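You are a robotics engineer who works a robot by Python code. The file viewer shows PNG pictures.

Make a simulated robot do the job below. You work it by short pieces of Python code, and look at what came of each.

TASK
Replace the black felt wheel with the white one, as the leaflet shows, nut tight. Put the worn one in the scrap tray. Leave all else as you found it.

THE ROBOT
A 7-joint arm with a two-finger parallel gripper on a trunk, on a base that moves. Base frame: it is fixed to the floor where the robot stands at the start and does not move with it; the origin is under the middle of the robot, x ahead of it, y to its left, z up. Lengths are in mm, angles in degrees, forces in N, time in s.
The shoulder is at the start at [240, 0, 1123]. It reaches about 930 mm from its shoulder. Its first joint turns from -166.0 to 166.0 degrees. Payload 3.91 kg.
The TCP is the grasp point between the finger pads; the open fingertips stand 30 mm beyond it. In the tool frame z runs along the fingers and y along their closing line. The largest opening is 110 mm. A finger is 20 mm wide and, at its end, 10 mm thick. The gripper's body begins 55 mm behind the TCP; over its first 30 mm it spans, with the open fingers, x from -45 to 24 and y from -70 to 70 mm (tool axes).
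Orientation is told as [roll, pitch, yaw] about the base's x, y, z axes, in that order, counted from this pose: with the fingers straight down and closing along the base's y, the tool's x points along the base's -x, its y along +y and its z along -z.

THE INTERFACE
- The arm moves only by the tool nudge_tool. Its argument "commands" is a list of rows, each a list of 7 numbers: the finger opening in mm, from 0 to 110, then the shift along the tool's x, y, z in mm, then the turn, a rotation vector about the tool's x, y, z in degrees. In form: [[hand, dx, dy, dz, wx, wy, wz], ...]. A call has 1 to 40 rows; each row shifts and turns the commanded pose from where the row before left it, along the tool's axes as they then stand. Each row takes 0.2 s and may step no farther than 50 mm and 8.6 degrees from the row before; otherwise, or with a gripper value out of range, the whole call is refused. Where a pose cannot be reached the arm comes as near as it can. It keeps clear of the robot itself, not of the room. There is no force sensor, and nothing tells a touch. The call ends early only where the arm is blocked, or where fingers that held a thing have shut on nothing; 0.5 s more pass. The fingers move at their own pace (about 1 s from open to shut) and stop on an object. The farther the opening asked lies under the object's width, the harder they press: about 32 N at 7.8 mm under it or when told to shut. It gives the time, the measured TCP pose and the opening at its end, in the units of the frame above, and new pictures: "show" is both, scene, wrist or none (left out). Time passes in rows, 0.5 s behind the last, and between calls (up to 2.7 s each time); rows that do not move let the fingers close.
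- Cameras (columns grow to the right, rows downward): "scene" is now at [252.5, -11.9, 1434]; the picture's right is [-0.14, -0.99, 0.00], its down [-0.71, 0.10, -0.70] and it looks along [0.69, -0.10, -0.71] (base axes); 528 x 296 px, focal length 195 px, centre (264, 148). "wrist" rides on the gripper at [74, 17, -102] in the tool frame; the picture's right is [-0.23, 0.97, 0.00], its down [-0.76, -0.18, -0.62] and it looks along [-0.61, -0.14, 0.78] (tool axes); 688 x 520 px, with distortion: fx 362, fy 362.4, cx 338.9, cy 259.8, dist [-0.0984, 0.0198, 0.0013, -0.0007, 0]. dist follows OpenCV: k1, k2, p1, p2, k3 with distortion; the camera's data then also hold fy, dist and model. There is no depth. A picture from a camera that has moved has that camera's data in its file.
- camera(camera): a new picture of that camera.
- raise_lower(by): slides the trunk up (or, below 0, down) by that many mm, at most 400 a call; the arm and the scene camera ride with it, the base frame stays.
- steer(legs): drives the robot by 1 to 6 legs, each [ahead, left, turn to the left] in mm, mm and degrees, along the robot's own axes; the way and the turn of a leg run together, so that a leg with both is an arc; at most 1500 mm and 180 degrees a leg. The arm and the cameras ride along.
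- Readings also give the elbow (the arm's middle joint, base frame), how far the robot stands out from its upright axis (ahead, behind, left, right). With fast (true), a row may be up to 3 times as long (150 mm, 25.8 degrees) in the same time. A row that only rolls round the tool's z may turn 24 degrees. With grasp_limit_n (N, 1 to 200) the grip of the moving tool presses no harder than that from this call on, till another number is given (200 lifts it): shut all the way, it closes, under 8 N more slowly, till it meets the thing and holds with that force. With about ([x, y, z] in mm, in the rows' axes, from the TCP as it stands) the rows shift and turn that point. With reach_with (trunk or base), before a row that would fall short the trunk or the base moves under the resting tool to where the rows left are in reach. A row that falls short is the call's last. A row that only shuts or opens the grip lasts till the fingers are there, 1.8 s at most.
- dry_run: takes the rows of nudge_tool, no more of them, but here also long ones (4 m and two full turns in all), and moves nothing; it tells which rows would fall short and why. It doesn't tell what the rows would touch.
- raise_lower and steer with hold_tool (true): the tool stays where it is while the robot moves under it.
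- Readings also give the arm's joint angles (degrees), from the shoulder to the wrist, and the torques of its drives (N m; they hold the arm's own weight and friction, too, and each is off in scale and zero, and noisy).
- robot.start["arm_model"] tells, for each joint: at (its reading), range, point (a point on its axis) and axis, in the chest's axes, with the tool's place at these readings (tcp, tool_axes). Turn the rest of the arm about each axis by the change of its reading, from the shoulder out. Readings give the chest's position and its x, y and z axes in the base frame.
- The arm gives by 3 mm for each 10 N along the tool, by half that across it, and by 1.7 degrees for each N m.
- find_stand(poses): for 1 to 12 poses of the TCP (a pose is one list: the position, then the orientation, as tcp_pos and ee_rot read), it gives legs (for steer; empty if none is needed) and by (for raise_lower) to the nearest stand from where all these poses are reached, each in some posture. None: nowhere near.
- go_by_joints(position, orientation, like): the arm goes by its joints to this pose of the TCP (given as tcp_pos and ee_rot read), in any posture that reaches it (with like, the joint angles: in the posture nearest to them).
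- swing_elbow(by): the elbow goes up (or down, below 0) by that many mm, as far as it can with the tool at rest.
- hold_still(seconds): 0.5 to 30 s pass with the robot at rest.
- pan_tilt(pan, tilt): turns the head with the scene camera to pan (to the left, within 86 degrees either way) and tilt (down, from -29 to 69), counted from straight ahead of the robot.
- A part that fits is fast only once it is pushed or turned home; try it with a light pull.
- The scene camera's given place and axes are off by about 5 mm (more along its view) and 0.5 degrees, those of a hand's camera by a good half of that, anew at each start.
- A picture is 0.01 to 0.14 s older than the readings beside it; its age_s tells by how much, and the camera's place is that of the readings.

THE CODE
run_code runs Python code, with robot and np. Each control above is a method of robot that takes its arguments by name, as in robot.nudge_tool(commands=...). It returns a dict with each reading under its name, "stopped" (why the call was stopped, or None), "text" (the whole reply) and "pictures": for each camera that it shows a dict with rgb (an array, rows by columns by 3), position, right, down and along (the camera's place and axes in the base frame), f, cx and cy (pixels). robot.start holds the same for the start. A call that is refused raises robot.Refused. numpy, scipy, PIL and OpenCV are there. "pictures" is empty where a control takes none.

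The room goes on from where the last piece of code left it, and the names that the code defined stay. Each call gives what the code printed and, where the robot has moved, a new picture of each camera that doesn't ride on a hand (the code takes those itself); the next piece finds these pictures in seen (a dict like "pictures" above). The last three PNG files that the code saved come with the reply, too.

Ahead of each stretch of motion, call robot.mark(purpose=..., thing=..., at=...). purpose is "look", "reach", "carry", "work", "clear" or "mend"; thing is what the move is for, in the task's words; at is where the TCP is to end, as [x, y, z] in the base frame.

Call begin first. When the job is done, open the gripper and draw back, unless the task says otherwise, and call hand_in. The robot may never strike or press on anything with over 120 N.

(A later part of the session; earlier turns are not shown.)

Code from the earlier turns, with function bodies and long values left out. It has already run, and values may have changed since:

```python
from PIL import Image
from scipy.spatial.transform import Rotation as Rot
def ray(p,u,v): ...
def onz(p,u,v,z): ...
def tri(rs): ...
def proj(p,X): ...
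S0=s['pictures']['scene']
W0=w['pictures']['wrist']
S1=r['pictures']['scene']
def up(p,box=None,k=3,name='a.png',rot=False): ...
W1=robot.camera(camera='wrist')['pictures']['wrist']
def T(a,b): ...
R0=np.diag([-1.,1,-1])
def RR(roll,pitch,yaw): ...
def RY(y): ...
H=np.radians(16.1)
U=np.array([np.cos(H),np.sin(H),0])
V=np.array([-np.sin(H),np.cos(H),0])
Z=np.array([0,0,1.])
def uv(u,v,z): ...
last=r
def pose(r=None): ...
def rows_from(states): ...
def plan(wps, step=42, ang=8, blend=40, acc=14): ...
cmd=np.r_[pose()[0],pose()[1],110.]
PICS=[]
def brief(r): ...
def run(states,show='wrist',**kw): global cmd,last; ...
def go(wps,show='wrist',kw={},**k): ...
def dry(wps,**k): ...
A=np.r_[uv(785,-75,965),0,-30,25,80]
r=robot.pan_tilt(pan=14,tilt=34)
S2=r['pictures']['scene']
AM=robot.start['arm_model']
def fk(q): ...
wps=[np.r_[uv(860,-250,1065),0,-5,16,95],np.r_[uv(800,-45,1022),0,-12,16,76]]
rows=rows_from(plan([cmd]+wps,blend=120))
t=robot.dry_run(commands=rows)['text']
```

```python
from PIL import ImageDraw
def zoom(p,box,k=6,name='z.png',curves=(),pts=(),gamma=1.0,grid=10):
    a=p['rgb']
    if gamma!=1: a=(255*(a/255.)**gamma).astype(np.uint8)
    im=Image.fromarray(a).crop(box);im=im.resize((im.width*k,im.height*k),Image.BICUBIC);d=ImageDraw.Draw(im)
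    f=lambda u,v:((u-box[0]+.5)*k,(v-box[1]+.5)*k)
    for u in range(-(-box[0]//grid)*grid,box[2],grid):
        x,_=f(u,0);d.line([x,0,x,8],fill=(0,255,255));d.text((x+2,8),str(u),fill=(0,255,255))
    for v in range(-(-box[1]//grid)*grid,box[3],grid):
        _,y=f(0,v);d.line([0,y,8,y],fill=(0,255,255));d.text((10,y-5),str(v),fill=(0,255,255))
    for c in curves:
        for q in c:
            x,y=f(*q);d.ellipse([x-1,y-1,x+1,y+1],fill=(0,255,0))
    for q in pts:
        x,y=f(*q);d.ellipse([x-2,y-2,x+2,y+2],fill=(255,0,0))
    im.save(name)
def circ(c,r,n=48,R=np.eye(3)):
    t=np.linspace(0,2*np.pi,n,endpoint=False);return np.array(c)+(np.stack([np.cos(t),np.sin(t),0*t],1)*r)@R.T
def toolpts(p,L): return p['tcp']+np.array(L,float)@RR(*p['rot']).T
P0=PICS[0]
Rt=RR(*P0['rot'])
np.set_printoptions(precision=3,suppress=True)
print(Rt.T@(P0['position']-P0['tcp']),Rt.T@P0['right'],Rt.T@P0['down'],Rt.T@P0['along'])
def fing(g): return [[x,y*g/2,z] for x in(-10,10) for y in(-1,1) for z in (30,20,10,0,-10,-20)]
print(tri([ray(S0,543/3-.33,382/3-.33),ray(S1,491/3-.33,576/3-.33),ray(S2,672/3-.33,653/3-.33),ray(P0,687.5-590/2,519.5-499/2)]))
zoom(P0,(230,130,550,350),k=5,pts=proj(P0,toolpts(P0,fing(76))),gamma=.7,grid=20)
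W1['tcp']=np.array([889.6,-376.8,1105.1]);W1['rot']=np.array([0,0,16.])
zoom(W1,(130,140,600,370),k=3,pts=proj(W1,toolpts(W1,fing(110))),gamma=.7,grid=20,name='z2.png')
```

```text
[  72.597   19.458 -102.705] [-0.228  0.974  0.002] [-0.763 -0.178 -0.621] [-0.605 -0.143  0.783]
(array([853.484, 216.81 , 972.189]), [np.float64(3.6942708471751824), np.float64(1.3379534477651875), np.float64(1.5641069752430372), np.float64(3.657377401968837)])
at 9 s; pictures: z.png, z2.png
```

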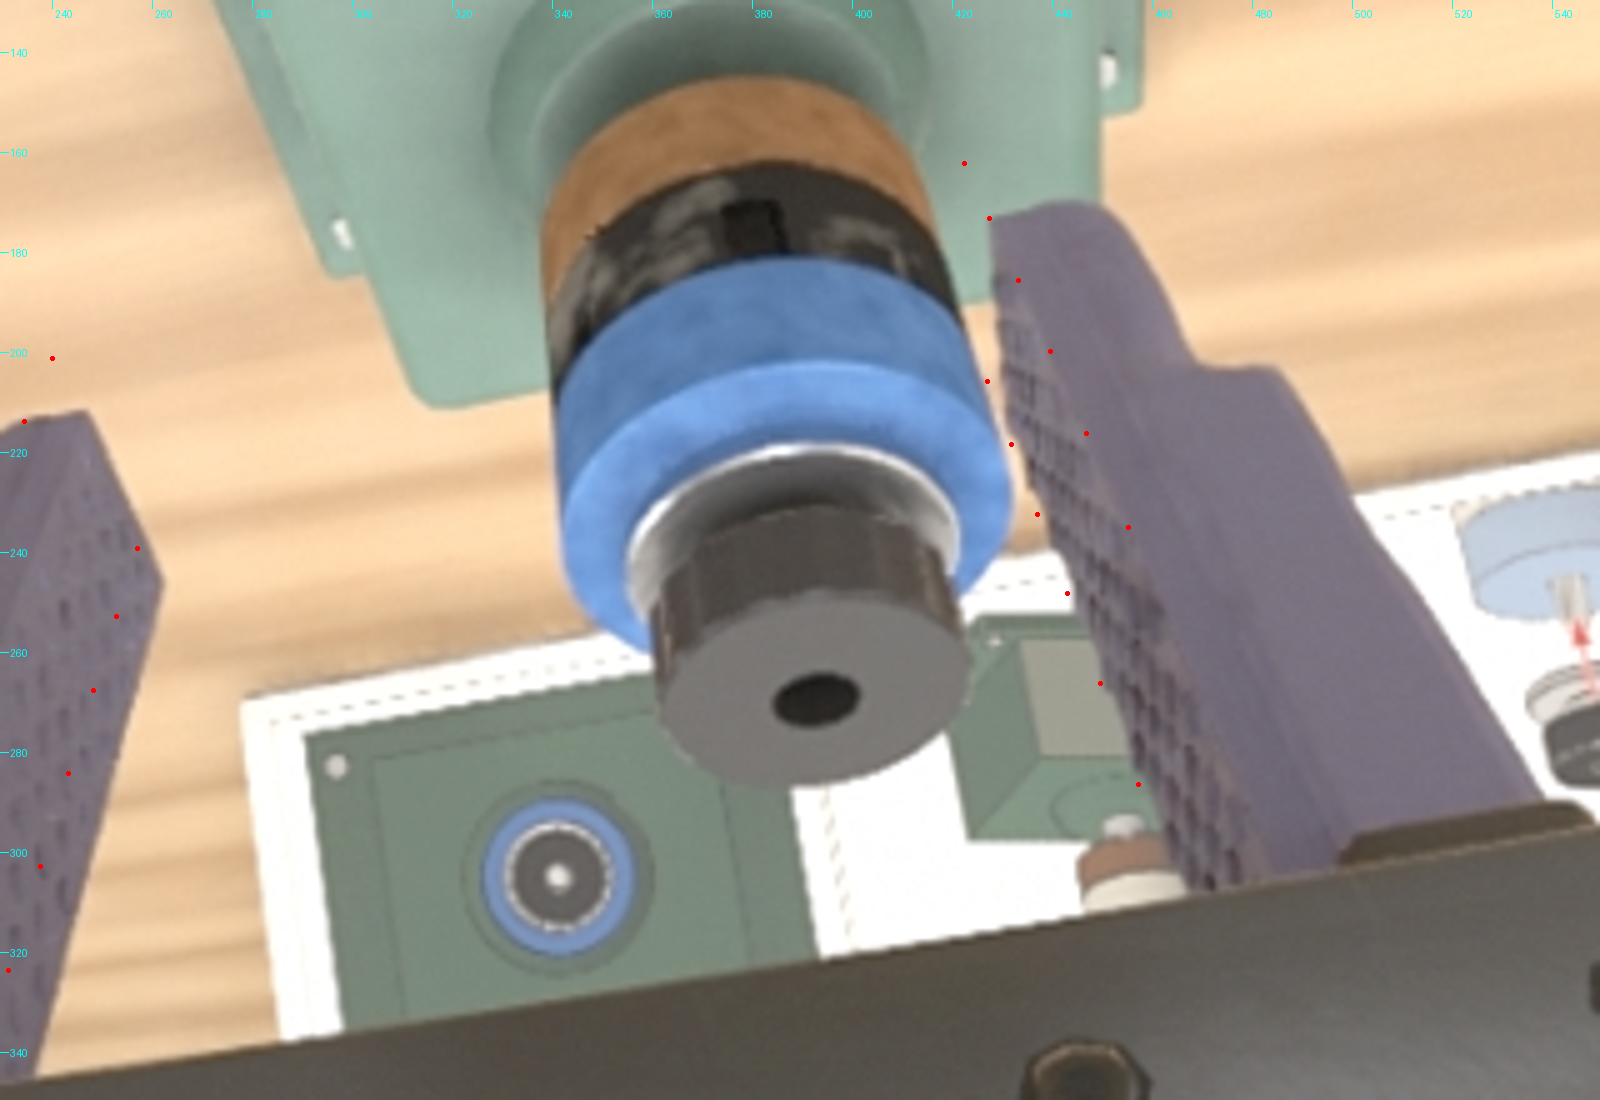

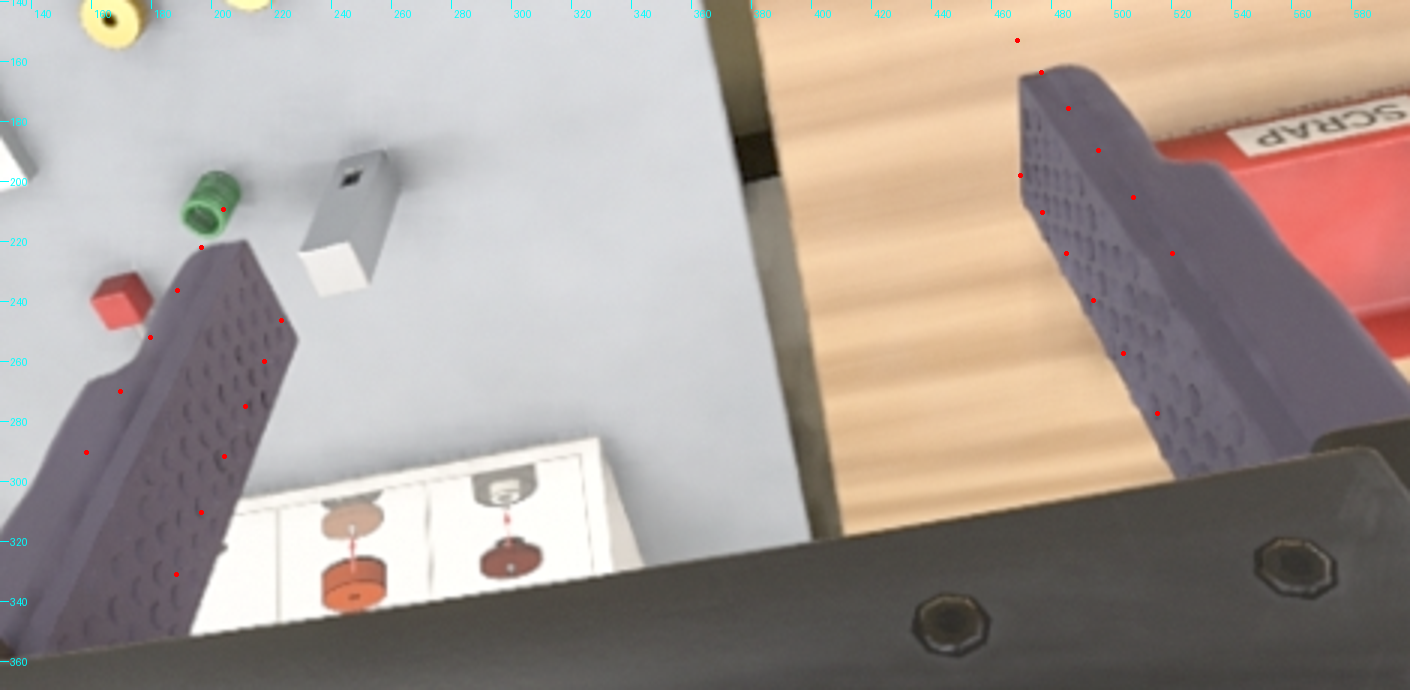

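```python
from scipy.optimize import least_squares
W0['tcp']=np.array([447.3,-360,1105.8]);W0['rot']=np.array([0,.1,-.1])
for p in (W0,W1,P0):
    Rt=RR(*p['rot']);print(Rt.T@(p['position']-p['tcp']),Rt.T@p['right'],Rt.T@p['down'],Rt.T@p['along'])
for i in range(2):
    q=robot.camera(camera='wrist');print(q.keys(),q['pictures']['wrist']['position'],P0['position'])
Cn=np.array([[-.2273,.9738,0],[-.7607,-.1774,-.6244],[-.608,-.1422,.7811]]).T
Cn=Rot.from_matrix(Cn).as_matrix();cn=np.array([74,17.2,-102.])
def camT(c,C,tcp=np.zeros(3),Rt=np.eye(3),base=P0):
    q=dict(base);M=Rt@C;q.update(position=tcp+Rt@c,right=M[:,0],down=M[:,1],along=M[:,2]);return q
FO=[(76,-1,1,246.7,211.5),(76,-1,-1,262.3,245.5),(76,1,1,427.8,173),(110,-1,1,211.2,219.5),(110,-1,-1,228.8,252.5),(110,1,1,469.5,165),(110,1,-1,470,207)]
def res(x):
    q=camT(cn+x[:3],Cn)
    return np.concatenate([proj(q,[sx*x[3],sy*(g/2+x[4]),30])[0]-[u,v] for g,sy,sx,u,v in FO])
o=least_squares(res,[0,0,0,10,0]);print(o.x,o.fun)
```

```text
[  74.605   15.97  -101.27 ] [-0.226  0.974 -0.   ] [-0.76  -0.176 -0.626] [-0.61  -0.141  0.78 ]
[  72.317   18.448 -101.9  ] [-0.227  0.974  0.001] [-0.763 -0.178 -0.622] [-0.605 -0.142  0.783]
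[  72.597   19.458 -102.705] [-0.228  0.974  0.002] [-0.763 -0.178 -0.621] [-0.605 -0.143  0.783]
dict_keys(['stopped', 'text', 'taken', 'pictures']) [ 686.6  172.3 1106.5] [ 686.6  172.3 1106.5]
dict_keys(['stopped', 'text', 'taken', 'pictures']) [ 686.6  172.3 1106.5] [ 686.6  172.3 1106.5]
[ 5.741  1.273 -3.651  9.748  1.253] [-0.111 -0.316 -0.065  0.657 -0.107  0.448  0.081 -0.525  0.094  0.27
 -0.083  0.281  0.206 -0.807]
at 9 s; pictures: none, as the robot has not moved
```

```python
o=least_squares(lambda x:res(np.r_[x,0]),[0,0,0,10]);print(o.x,o.fun)
cc=cn+o.x[:3];CC=Cn.copy()
def cam(p): return camT(cc,CC,p['tcp'],RR(*p['rot']),p)
def camt(p): return camT(cc,CC,base=p)
Q0=cam(P0)
hole0=(230+817/5-.5,130+699/5-.5)
X,e=tri([ray(S0,543/3-.33,382/3-.33),ray(S1,491/3-.33,576/3-.33),ray(S2,672/3-.33,653/3-.33),ray(Q0,*hole0)]);print(X,e)
for a,b in (((466,730),(483,977)),((620,708),(849,886))):
    print(tri([ray(S1,a[0]/3-.33,a[1]/3-.33),ray(Q0,687.5-b[0]/2,519.5-b[1]/2)]))
N=onz(Q0,*hole0,972);print(N)
cs=[proj(Q0,circ(N+[0,0,dz],r_)) for dz,r_ in ((0,5),(0,18),(-24,21),(-26,28.5),(-48,28.5),(-70,28.5),(-92,28.5))]
zoom(P0,(320,130,450,300),k=7,curves=cs,gamma=.7)
```

```text
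[ 3.756  0.85  -0.272  9.51 ] [ 0.406 -0.438  0.431  0.571 -0.89   0.594 -0.307 -0.448 -0.263  0.354
  0.198  0.217  0.467 -0.843]
[853.95  217.064 970.317] [np.float64(3.269564430903009), np.float64(0.5562382142914833), np.float64(2.171645341329313), np.float64(1.7683937214864422)]
(array([776.404, 280.153, 776.151]), [np.float64(0.25038461727190486), np.float64(0.2503846172718882)])
(array([820.451, 124.683, 779.115]), [np.float64(0.5789361870031066), np.float64(0.5789361870033217)])
[851.152 218.096 972.   ]
at 9 s; pictures: z.png
```

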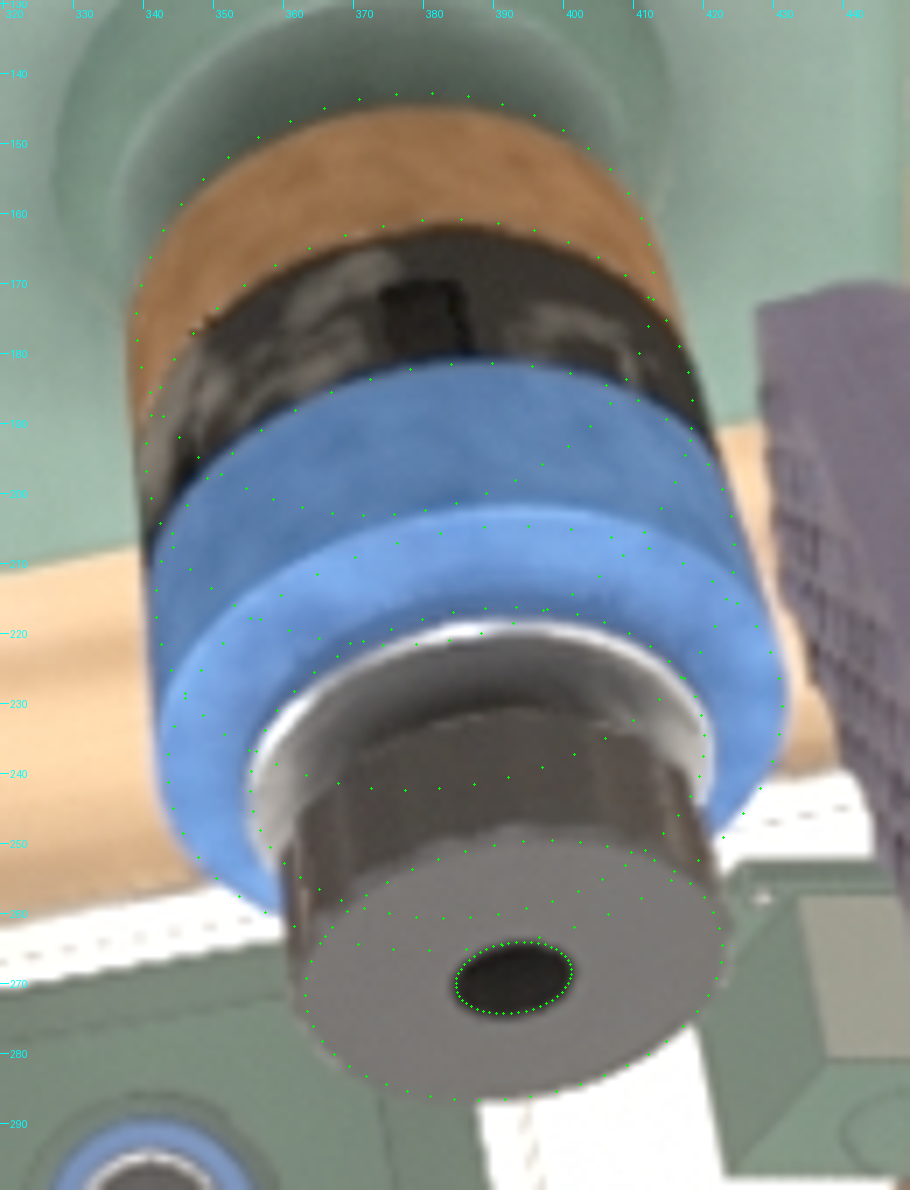

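```python
wps=[[853,218,1016,0,0,-40,60]]
dry(wps)
robot.mark(purpose='reach',thing='nut',at=[853,218,986])
go(wps)
P1=PICS[-1];Q1=cam(P1)
cs=[proj(Q1,circ(N+[0,0,dz],r_)) for dz,r_ in ((0,5),(0,18),(-26,28.5))]
zoom(P1,(230,70,450,270),k=5,curves=cs,gamma=.7)
```

```text
10 every row is in reach
{'stopped': None, 'time': 11.4, 'tcp_pos': [855.2, 217.7, 1015.4], 'ee_rot': [-0.1, -0.1, -40.0], 'finger_gap': 59.2, 'joint angles': [30.0, 107.0, -83.6, 121.3, 107.9, -86.5, 147.8], 'joint torques': [-0.43, 11.09, 6.25, -2.7, 0.09, 0.06, -0.11], 'elbow': [933.6, -133.7, 1228.7], 'chest position': [496.1, -114.4, 1122.2]}
 cmd [ 853.  218. 1016.    0.    0.  -40.   60.]  err [ 2.2 -0.3 -0.6]
at 11 s; pictures: scene, z.png
```

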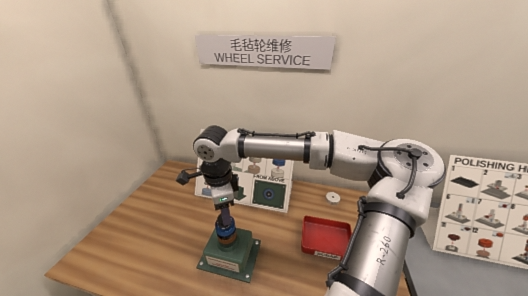

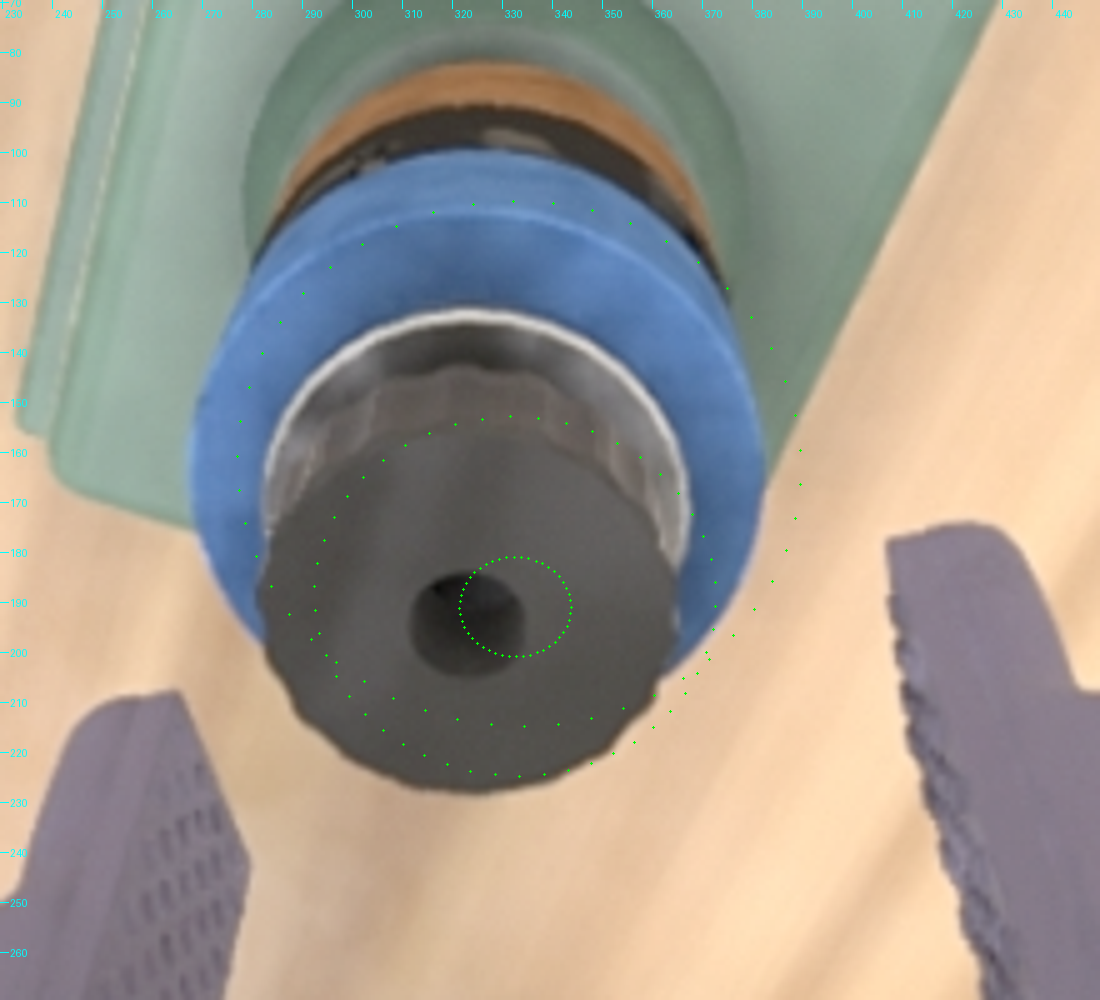

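```python
from scipy.ndimage import map_coordinates,gaussian_filter
def edges(p,q,c,r_,rng=3,n=90,keep=None,thr=4):
    uvs=proj(q,circ(c,r_,n));uv2=proj(q,circ(c,r_+.1,n))
    tan=np.roll(uvs,-1,0)-np.roll(uvs,1,0);nr=np.stack([tan[:,1],-tan[:,0]],1);nr/=np.linalg.norm(nr,axis=1)[:,None]
    nr*=np.sign(((uv2-uvs)*nr).sum(1))[:,None]
    img=gaussian_filter(p['rgb'].astype(float),(.6,.6,0));ts=np.arange(-rng-.5,rng+.51,.1);out=[]
    for i in range(n):
        if keep and not keep(*uvs[i]): continue
        P=uvs[i]+ts[:,None]*nr[i]
        v=np.stack([map_coordinates(img[...,k],[P[:,1],P[:,0]],order=1) for k in range(3)],1)
        g=gaussian_filter(np.linalg.norm(v[10:]-v[:-10],axis=1),3);j=g.argmax()
        if g[j]>thr and 0<j<len(g)-1: out.append(P[j+5])
    return np.array(out)
def back(q,E,z): return np.array([onz(q,u,v,z) for u,v in E])
def fitc(p,q,c,r_,fix='z',rng=3,keep=None,thr=4,it=2):
    c=np.array(c,float)
    for k in range(it):
        E=edges(p,q,c,r_,rng if k==0 else 1.5,keep=keep,thr=thr)
        D=np.array([ray(q,u,v)[1] for u,v in E]);O=np.array(q['position'])
        def f(x):
            z,rr=(c[2],x[2]) if fix=='z' else (x[2],r_) if fix=='r' else (c[2],r_)
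            B=O+D*((z-O[2])/D[:,2])[:,None];return np.linalg.norm(B[:,:2]-x[:2],axis=1)-rr
        o=least_squares(f,[c[0],c[1],r_ if fix=='z' else c[2]],loss='cauchy',f_scale=.25)
        c[:2]=o.x[:2]
        if fix=='z': r_=o.x[2]
        elif fix=='r': c[2]=o.x[2]
    return c,r_,E,float(np.median(abs(o.fun)))
CH=np.array([495.6,-113.9,1123.6]);RC=Rot.from_euler('z',16.05,degrees=True).as_matrix()
def ests(p,r):
    t,Rm,_,_=fk(r['joint angles'])
    print(' tcp',p['tcp'],' from cam',p['position']-RR(*p['rot'])@cn,' fk',CH+RC@t,Rot.from_matrix(RC@Rm@R0).as_euler('xyz',degrees=True))
np.set_printoptions(precision=2,suppress=True)
ests(P0,{'joint angles':[31.2, 109.1, -76.7, 140.3, 101.1, -87.9, 110.7]});ests(P1,last)
ests(W1,{'joint angles':[114.3, 92.7, -62.6, 112.9, 104.0, -113.9, 2.3]})
def cam(p): 
    Rt=RR(*p['rot']);return camT(cc,CC,(p['tcp']+p['position']-Rt@cn)/2,Rt,p)
Q0,Q1=cam(P0),cam(P1)
for z in (966,969,972,975):
    a=fitc(P0,Q0,onz(Q0,*hole0,z),5);b=fitc(P1,Q1,onz(Q1,323,194.3,z),5)
    a2=fitc(P0,Q0,a[0]-[0,0,26],28.7,keep=lambda u,v:v<245);b2=fitc(P1,Q1,b[0]-[0,0,26],28.7,keep=lambda u,v:v<195)
    print(z,a[0],round(a[1],2),b[0],round(b[1],2),'|',a2[0],round(a2[1],2),b2[0],round(b2[1],2))
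T1=camt(P1)
for z in (43,45,47): print(fitc(P1,T1,onz(T1,323,194.3,z),5)[:2])
```

```text
tcp [ 780.8  179.2 1021.2]  from cam [ 781.34  181.71 1022.17]  fk [ 782.02  179.1  1021.16] [ -0.25 -11.95  16.29]
 tcp [ 855.2  217.7 1015.4]  from cam [ 855.05  216.01 1015.66]  fk [ 854.94  218.08 1016.52] [ -0.08   0.06 -40.04]
 tcp [ 889.6 -376.8 1105.1]  from cam [ 890.87 -375.14 1105.  ]  fk [ 891.18 -376.31 1105.5 ] [-0.06  0.01 15.98]
966 [860.07 221.77 966.  ] 5.55 [850.48 210.29 966.  ] 5.56 | [863.7  220.14 940.  ] 30.3 [850.11 210.77 940.  ] 29.92
969 [856.25 220.68 969.  ] 5.43 [849.62 211.69 969.  ] 5.45 | [852.71 221.9  943.  ] 27.83 [849.38 211.97 943.  ] 29.43
972 [852.44 219.58 972.  ] 5.31 [848.76 213.08 972.  ] 5.34 | [850.38 218.9  946.  ] 29.38 [848.67 213.17 946.  ] 28.95
975 [848.62 218.48 975.  ] 5.19 [847.91 214.48 975.  ] 5.23 | [847.21 218.01 949.  ] 28.82 [847.96 214.36 949.  ] 28.46
(array([ 2.8 , -6.81, 43.  ]), np.float64(5.322588016707313))
(array([ 1.77, -7.15, 45.  ]), np.float64(5.3946091117163455))
(array([ 0.74, -7.5 , 47.  ]), np.float64(5.467685453843638))
at 11 s; pictures: none, as the robot has not moved
```

```python
robot.mark(purpose='reach',thing='nut',at=[847,216,989])
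go([[847,216,1003,0,0,-46,60],[847,216,989,0,0,-50,60]],blend=8)
P2=PICS[-1];ests(P2,last);T2=camt(P2)
cs=[proj(T2,circ([0,0,14+dz],r_)) for dz,r_ in ((0,5.2),(0,18),(26,28.5))]
zoom(P2,(230,100,450,310),k=5,curves=cs,gamma=.7)
```

```text
{'stopped': None, 'time': 12.5, 'tcp_pos': [847.7, 215.4, 989.3], 'ee_rot': [-0.3, 0.0, -49.9], 'finger_gap': 59.2, 'joint angles': [29.7, 106.9, -87.5, 123.5, 105.7, -82.8, 159.1], 'joint torques': [0.01, 11.89, 6.39, -2.29, 0.22, -0.11, -0.06], 'elbow': [936.0, -129.1, 1231.3], 'chest position': [496.3, -113.7, 1124.2]}
 cmd [847. 216. 989.   0.   0. -50.  60.]  err [ 0.7 -0.6  0.3]
 tcp [847.7 215.4 989.3]  from cam [847.1  216.97 987.59]  fk [847.71 216.07 988.89] [ -0.18   0.04 -49.88]
at 12 s; pictures: scene, z.png
```

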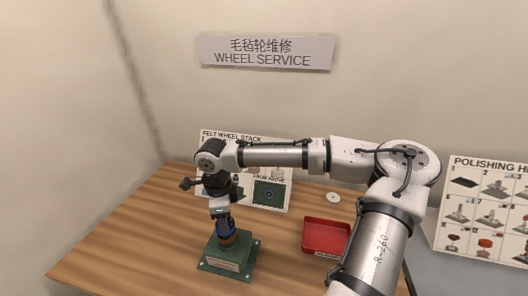

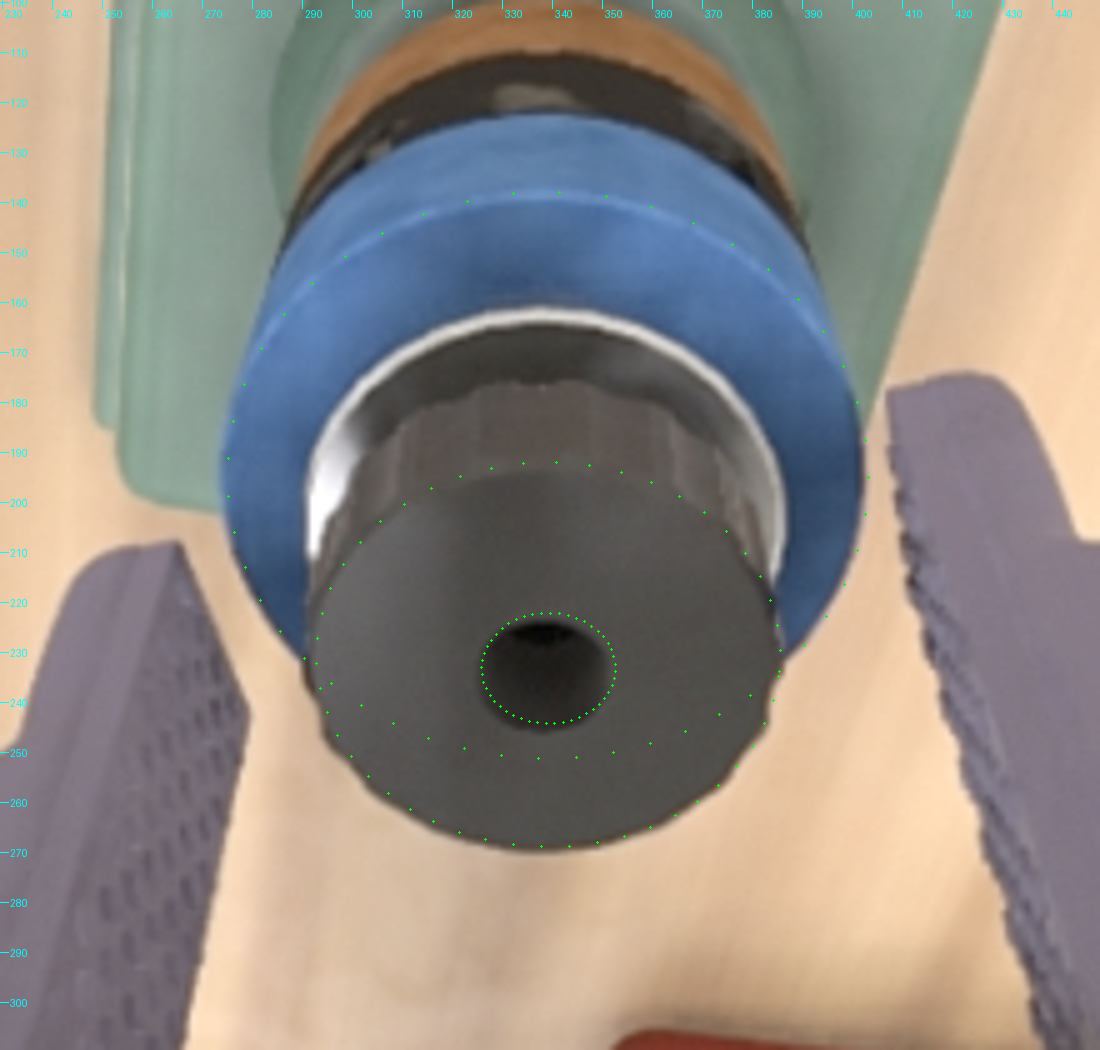

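```python
def grip(h,show='wrist',**kw):
    b=cmd.copy();b[6]=h;return run(np.array([cmd,b]),show,**kw)
grip(0)
P3=PICS[-1];ests(P3,last);T3=camt(P3)
zoom(P3,(230,100,450,310),k=5,curves=cs,gamma=.7)
for P,Tt in((P2,T2),(P3,T3)):
    print(fitc(P,Tt,[-.6,-.3,14],5.2)[:2],fitc(P,Tt,[-.6,-.3,14],18.1,keep=lambda u,v:v>228)[:2])
```

```text
{'stopped': None, 'time': 13.4, 'tcp_pos': [847.6, 215.1, 989.4], 'ee_rot': [-0.2, -0.1, -49.8], 'finger_gap': 36.5, 'joint angles': [29.6, 106.9, -87.5, 123.5, 105.8, -82.9, 159.0], 'joint torques': [0.25, 11.82, 6.76, -3.03, -0.52, 0.15, -0.06], 'elbow': [936.0, -129.1, 1231.3], 'chest position': [496.1, -113.8, 1124.2]}
 cmd [847. 216. 989.   0.   0. -50.   0.]  err [ 0.6 -0.9  0.4]
 tcp [847.6 215.1 989.4]  from cam [847.27 216.81 987.69]  fk [846.97 216.06 988.89] [ -0.31  -0.02 -49.69]
(array([-0.66, -0.63, 14.  ]), np.float64(5.227568147883265)) (array([-0.01, -0.53, 14.  ]), np.float64(18.487303099048933))
(array([-0.3 , -0.32, 14.  ]), np.float64(5.221064756175291)) (array([ 0.5 , -0.22, 14.  ]), np.float64(18.549469789448363))
at 13 s; pictures: scene, z.png
```

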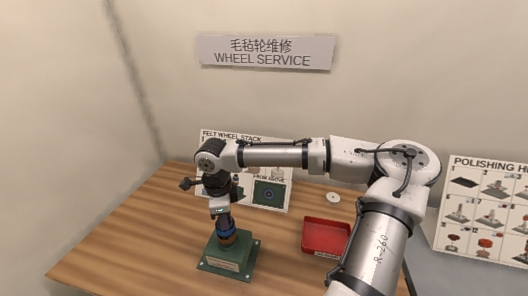

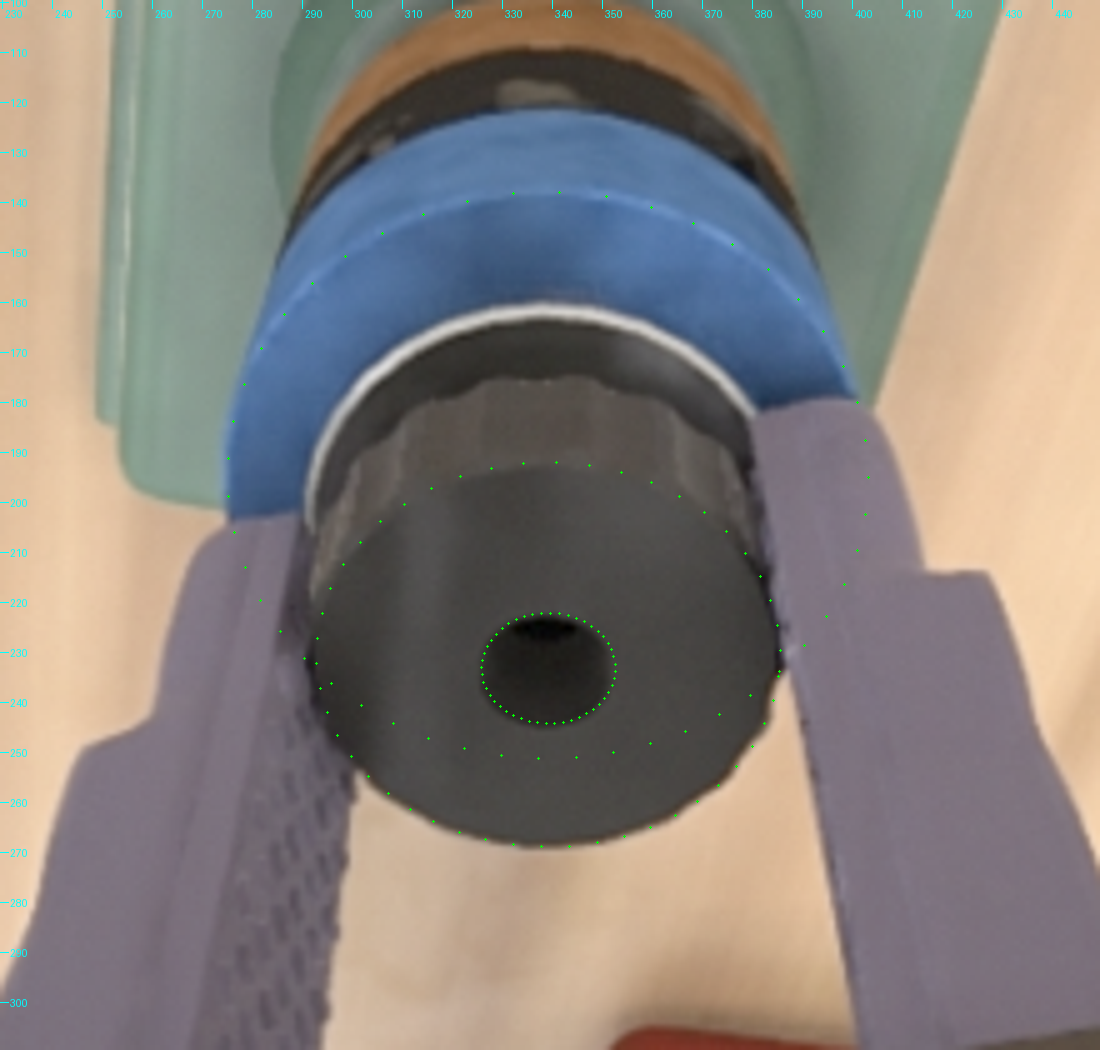

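```python
def turn_states(a,deg,dz=0,hand=None,vmax=22):
    sg=np.sign(deg);D=abs(deg);out=[a.copy()]
    if D<=16: st=[D/2,D/2]
    else:
        n=int(np.ceil((D-16)/vmax));st=[8]+[(D-16)/n]*n+[8]
    for i,s_ in enumerate(st):
        b=out[-1].copy();b[5]+=sg*s_
        if i in(0,len(st)-1): b[2]+=dz/2
        if hand is not None:b[6]=hand
        out.append(b)
    return np.array(out)
_rf=rows_from
def rows_from(states): return [[round(x,5)+0. for x in row] for row in _rf(states)]
robot.mark(purpose='work',thing='nut',at=[847,216,990])
run(turn_states(cmd,70,.6,vmax=14))
P4=PICS[-1];ests(P4,last);T4=camt(P4)
zoom(P4,(230,70,450,310),k=5,curves=cs,gamma=.7)
print(fitc(P4,T4,[-.6,-.3,14],5.2)[:2])
```

```text
{'stopped': None, 'time': 15.2, 'tcp_pos': [848.7, 215.9, 989.9], 'ee_rot': [0.0, 0.1, 20.3], 'finger_gap': 36.5, 'joint angles': [29.0, 99.9, -83.9, 123.4, 101.7, -89.7, 90.7], 'joint torques': [0.79, 11.89, 6.39, -1.79, -0.02, -0.74, -0.1], 'elbow': [944.6, -129.2, 1190.2], 'chest position': [496.2, -113.5, 1124.7]}
 cmd [847.  216.  989.6   0.    0.   20.    0. ]  err [ 1.7 -0.1  0.3]
 tcp [848.7 215.9 989.9]  from cam [846.5  216.98 988.97]  fk [847.95 216.68 988.7 ] [-0.13  0.1  20.24]
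(array([-0.26, -0.27, 14.  ]), np.float64(5.251122372370164))
at 15 s; pictures: scene, z.png
```

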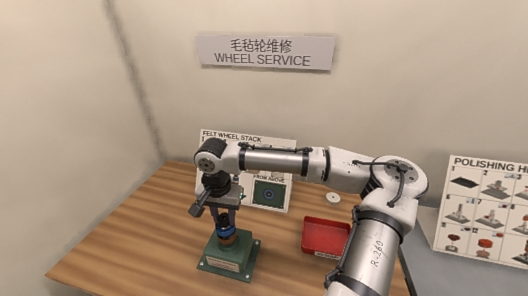

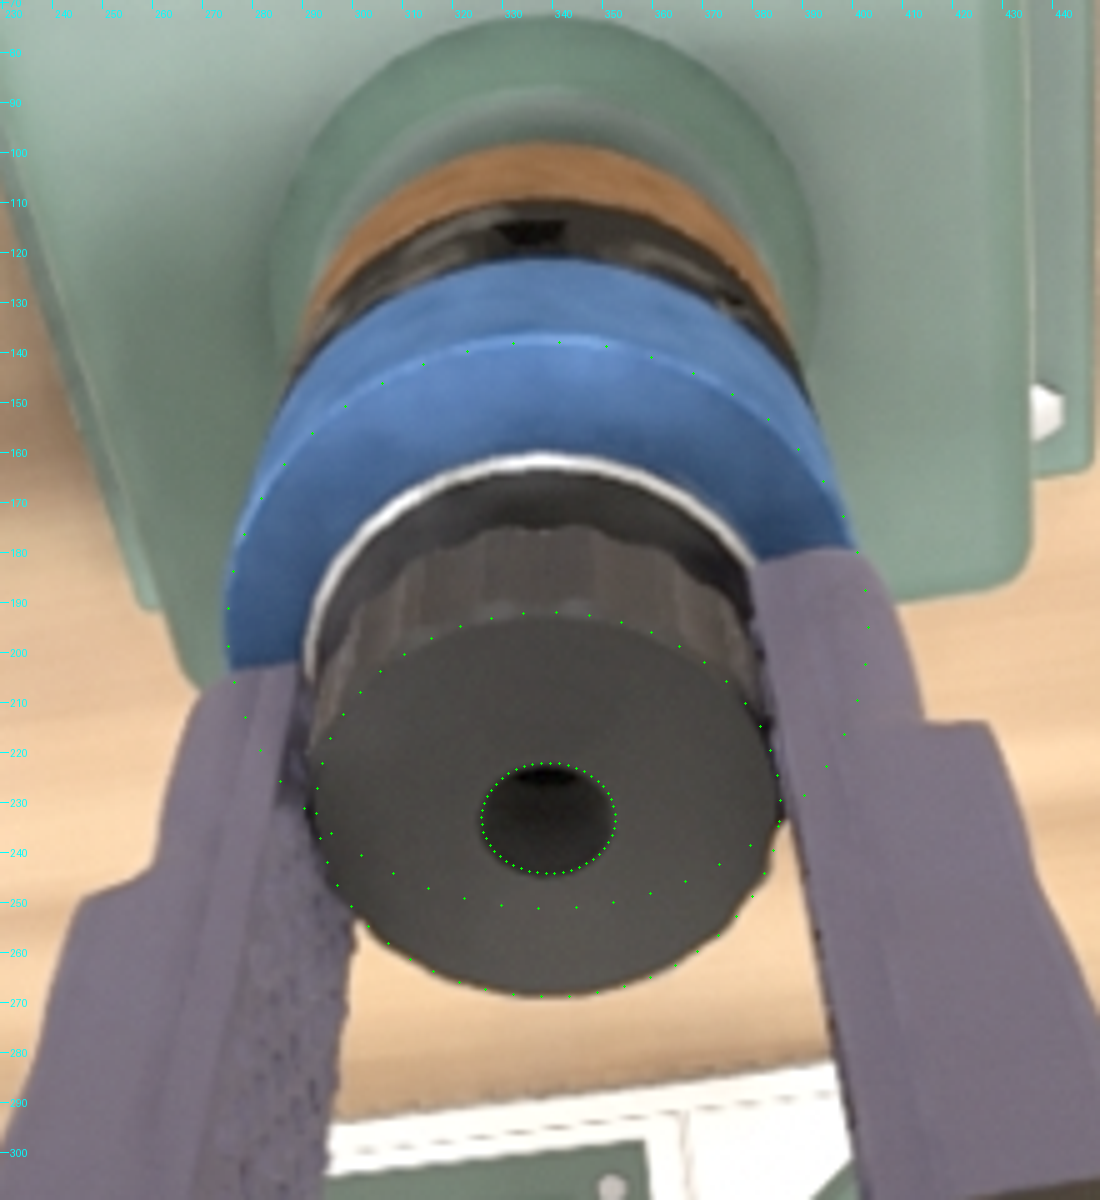

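```python
def prof(p,u0=333,u1=343,v0=60,v1=240,thr=12):
    a=gaussian_filter(p['rgb'][v0:v1,u0:u1].astype(float).mean(1),(.5,0));g=np.linalg.norm(a[2:]-a[:-2],axis=1);out=[]
    for j in range(1,len(g)-1):
        if g[j]>thr and g[j]>=g[j-1] and g[j]>g[j+1]:
            out.append(round(float(v0+1+j+.5*(g[j-1]-g[j+1])/(g[j-1]-2*g[j]+g[j+1])),2))
    return out
def zrim(v,r_=28.5,u=338):
    o,d=ray(T2,u,v);zs=np.arange(0,200,.02);P=o+d*((zs-o[2])/d[2])[:,None];rr=np.linalg.norm(P[:,:2],axis=1)
    return round(float(zs[np.argmax(rr<r_)]),2)
for P in (P2,P3,P4): e=prof(P);print(e,[zrim(v) for v in e if 85<v<145])
st=turn_states(cmd,248,2.4)
print(robot.dry_run(commands=rows_from(st))['text'])
run(st)
P5=PICS[-1];ests(P5,last)
e=prof(P5);print(e,[zrim(v) for v in e if 85<v<145])
zoom(P5,(230,70,450,310),k=5,curves=cs,gamma=.7)
print(fitc(P5,T2,[-.6,-.3,14],5.2)[:2])
```

```text
[72.61, 92.46, 98.82, 104.1, 109.96, 116.96, 122.62, 125.79, 137.14, 139.83, 161.26, 164.02, 176.16, 193.94, 223.98] [114.1, 100.16, 89.72, 79.18, 67.84, 59.5, 55.12, 40.96, 37.9]
[71.81, 92.33, 97.96, 103.22, 109.09, 116.02, 121.69, 138.77, 160.47, 163.13, 175.3, 192.91, 223.09] [114.42, 101.96, 91.4, 80.7, 69.28, 60.82, 39.1]
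[72.57, 86.76, 91.23, 93.9, 98.33, 109.09, 113.71, 121.4, 136.17, 138.87, 152.17, 156.97, 160.34, 163.16, 167.91, 175.19, 192.95, 223.0, 226.66] [128.1, 117.0, 110.8, 101.18, 80.7, 72.96, 61.24, 42.08, 38.98]
every row is in reach
{'stopped': None, 'time': 18.1, 'tcp_pos': [847.2, 215.7, 991.2], 'ee_rot': [-0.3, -0.3, -91.7], 'finger_gap': 36.5, 'joint angles': [27.3, 89.5, -78.1, 123.5, 96.5, -100.4, -155.6], 'joint torques': [0.56, 13.56, 9.34, -2.36, -1.24, 0.13, -0.03], 'elbow': [952.7, -123.0, 1127.4], 'chest position': [495.1, -113.3, 1124.7]}
 cmd [847. 216. 992.   0.   0. 268.   0.]  err [ 0.2 -0.3 -0.8]
 tcp [847.2 215.7 991.2]  from cam [845.86 215.13 990.58]  fk [846.48 215.96 990.15] [ -0.16  -0.32 -91.59]
[70.99, 86.79, 91.66, 96.99, 99.54, 107.2, 110.95, 120.33, 135.12, 138.04, 151.98, 160.54, 163.15, 169.67, 175.29, 223.08] [128.02, 115.98, 104.02, 98.68, 84.02, 77.5, 62.78, 43.32, 39.92]
(array([-0.31, -0.35, 14.  ]), np.float64(5.197758518624355))
at 18 s; pictures: scene, z.png
```

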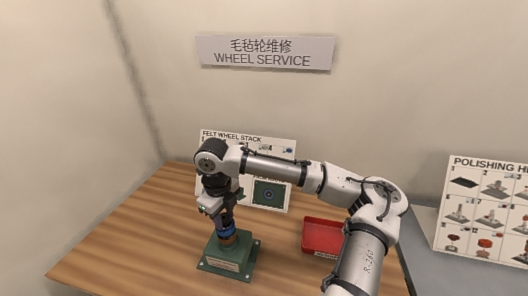

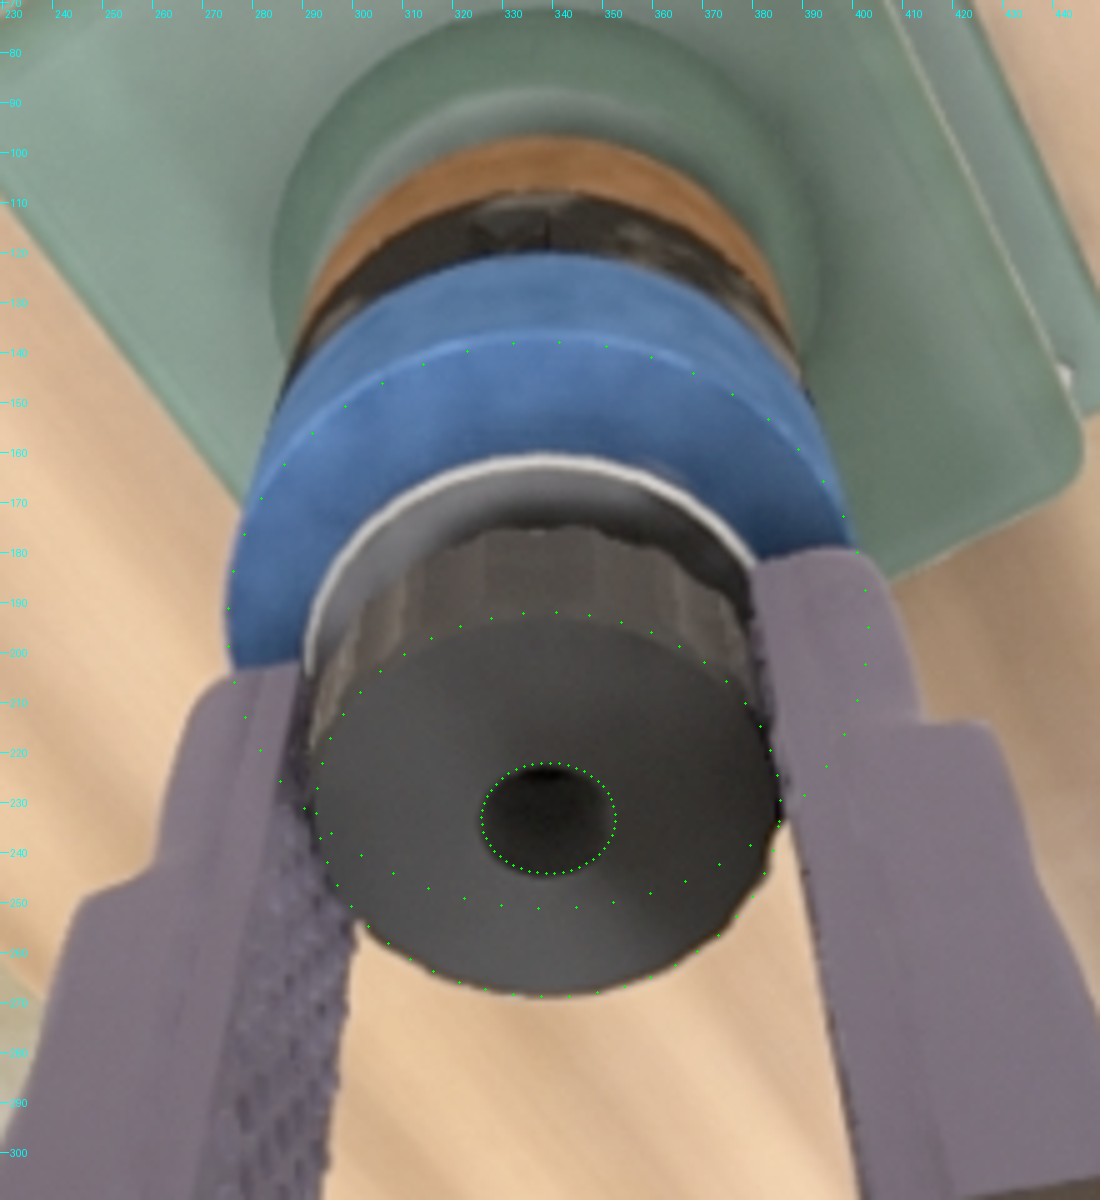

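```python
def rewind(deg,z,op=48,show='wrist',close=0):
    b=cmd.copy();b[6]=op
    st=turn_states(b,deg,z-b[2],vmax=23.5)
    c=st[-1].copy();c[6]=close
    return run(np.vstack([cmd,st,c]),show)
def rep(P=None):
    P=P or PICS[-1];ests(P,last);e=prof(P);print(e,[zrim(v) for v in e if 85<v<145]);print(fitc(P,T2,[-.3,-.3,14],5.2)[:2])
robot.mark(purpose='work',thing='nut',at=[847,216,994])
rewind(-318,990.8);rep()
if not last['stopped']:
    st=turn_states(cmd,322,2.0);st[-1,2]+=1.6
    run(st);rep()
zoom(PICS[-1],(230,70,450,310),k=4,curves=cs,gamma=.7)
```

```text
{'stopped': None, 'time': 23.3, 'tcp_pos': [847.3, 214.6, 991.0], 'ee_rot': [-0.1, 0.1, -50.2], 'finger_gap': 36.1, 'joint angles': [29.9, 110.3, -89.1, 123.5, 107.8, -79.6, 158.3], 'joint torques': [0.33, 11.81, 6.57, -3.43, -0.64, 0.29, 0.0], 'elbow': [928.0, -132.9, 1249.8], 'chest position': [494.9, -113.4, 1124.8]}
 cmd [847.  216.  990.8   0.    0.  -50.    0. ]  err [ 0.3 -1.4  0.2]
 tcp [847.3 214.6 991. ]  from cam [847.7  216.36 990.6 ]  fk [847.65 216.02 990.03] [ -0.16   0.14 -50.12]
[71.89, 92.72, 97.41, 107.91, 115.01, 120.51, 123.77, 137.02, 159.86, 162.64, 174.2, 192.22, 222.29] [113.5, 103.12, 82.76, 70.88, 62.52, 57.88, 41.1]
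(array([ 0.03, -0.26, 14.  ]), np.float64(5.21376149869151))
{'stopped': None, 'time': 26.9, 'tcp_pos': [845.6, 216.4, 991.7], 'ee_rot': [-0.1, -0.2, -87.6], 'finger_gap': 35.7, 'joint angles': [27.4, 90.4, -78.2, 123.4, 97.1, -99.8, -159.7], 'joint torques': [1.65, 14.59, 9.87, -3.46, -1.34, -0.88, -0.06], 'elbow': [951.6, -121.7, 1132.9], 'chest position': [492.9, -113.9, 1124.1]}
 cmd [847.  216.  994.4   0.    0.  272.    0. ]  err [-1.4  0.4 -2.7]
 tcp [845.6 216.4 991.7]  from cam [846.45 216.38 992.29]  fk [846.75 216.23 992.61] [ -0.12  -0.26 -87.59]
[72.76, 88.13, 92.88, 98.66, 101.73, 109.12, 112.66, 117.76, 122.07, 136.73, 139.25, 154.15, 159.46, 162.89, 165.69, 170.91, 177.47, 195.67, 227.04] [124.6, 113.14, 100.5, 94.3, 80.64, 74.66, 66.62, 60.28, 41.44, 38.56]
(array([-1.36, -0.26, 14.  ]), np.float64(5.207273740522591))
at 27 s; pictures: scene, z.png
```

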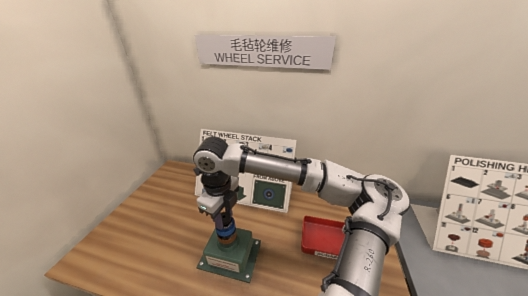

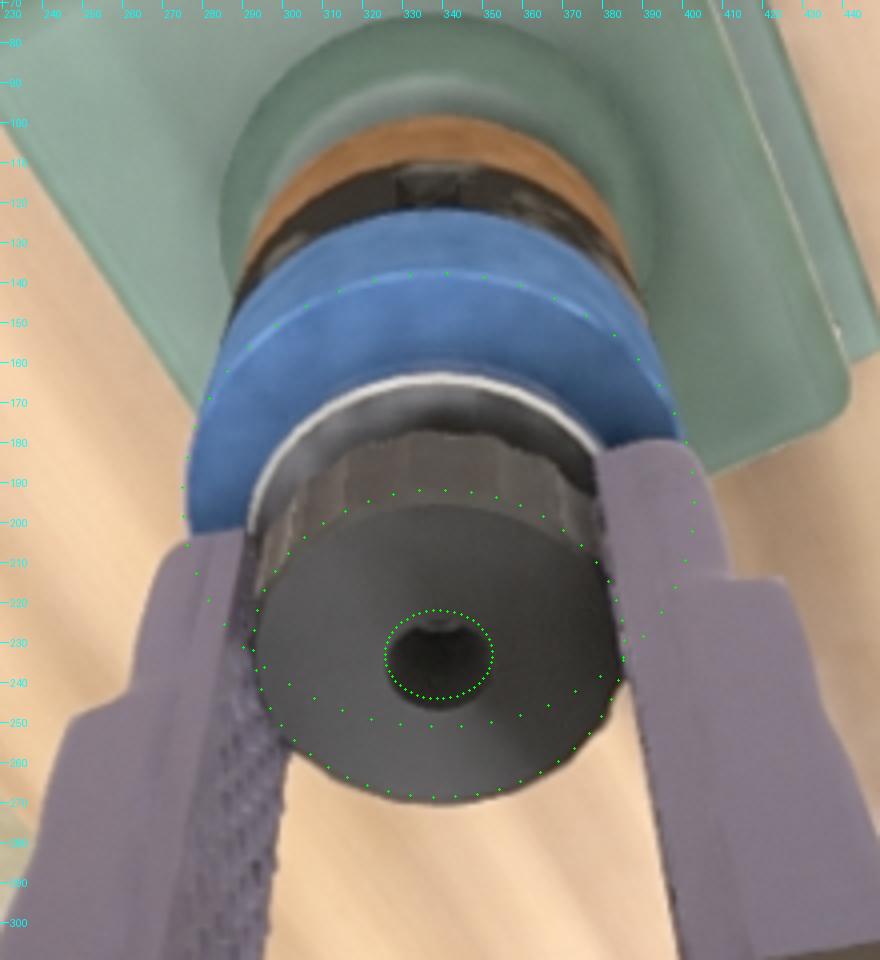

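```python
robot.mark(purpose='work',thing='nut',at=[847,216,996])
rewind(-322,992.5);rep()
if not last['stopped']:
    st=turn_states(cmd,322,2.0);st[-1,2]+=1.6
    run(st);rep()
zoom(PICS[-1],(230,70,450,310),k=4,curves=cs,gamma=.7)
```

```text
{'stopped': None, 'time': 32.1, 'tcp_pos': [846.6, 216.0, 993.0], 'ee_rot': [-0.1, -0.1, -50.3], 'finger_gap': 35.6, 'joint angles': [29.9, 111.2, -89.2, 123.5, 108.4, -79.1, 158.2], 'joint torques': [0.13, 11.95, 6.23, -3.86, -0.43, 0.15, -0.1], 'elbow': [925.7, -134.6, 1254.9], 'chest position': [494.7, -114.6, 1124.8]}
 cmd [847.  216.  992.5   0.    0.  -50.    0. ]  err [-0.4  0.   0.5]
 tcp [846.6 216.  993. ]  from cam [846.71 216.63 992.86]  fk [847.24 216.2  992.22] [ -0.07   0.04 -50.17]
[71.81, 92.29, 97.13, 102.25, 108.02, 114.77, 120.15, 134.04, 136.77, 160.54, 163.11, 174.98, 192.96, 222.31, 224.53] [114.5, 103.72, 93.28, 82.56, 71.26, 63.04, 44.62, 41.38]
(array([-0.12, -0.17, 14.  ]), np.float64(5.179938589354538))
{'stopped': None, 'time': 35.7, 'tcp_pos': [845.5, 217.1, 993.2], 'ee_rot': [0.0, -0.1, -87.6], 'finger_gap': 35.6, 'joint angles': [27.6, 90.9, -78.2, 123.4, 97.4, -99.4, -159.8], 'joint torques': [1.14, 13.52, 9.2, -3.02, -1.39, 0.18, -0.06], 'elbow': [949.4, -126.4, 1134.8], 'chest position': [495.9, -113.9, 1123.1]}
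 cmd [847.  216.  996.1   0.    0.  272.    0. ]  err [-1.5  1.1 -2.9]
 tcp [845.5 217.1 993.2]  from cam [846.72 216.87 993.83]  fk [847.39 216.03 994.27] [ -0.05  -0.11 -87.64]
[71.21, 86.79, 90.88, 96.62, 106.69, 110.06, 114.72, 119.06, 133.24, 135.92, 152.09, 157.23, 160.64, 163.17, 169.73, 175.1, 222.03, 224.6] [128.02, 117.84, 104.8, 84.94, 79.02, 71.34, 64.66, 45.58, 42.38]
(array([-0.14, -0.23, 14.  ]), np.float64(5.160177773364157))
at 36 s; pictures: scene, z.png
```

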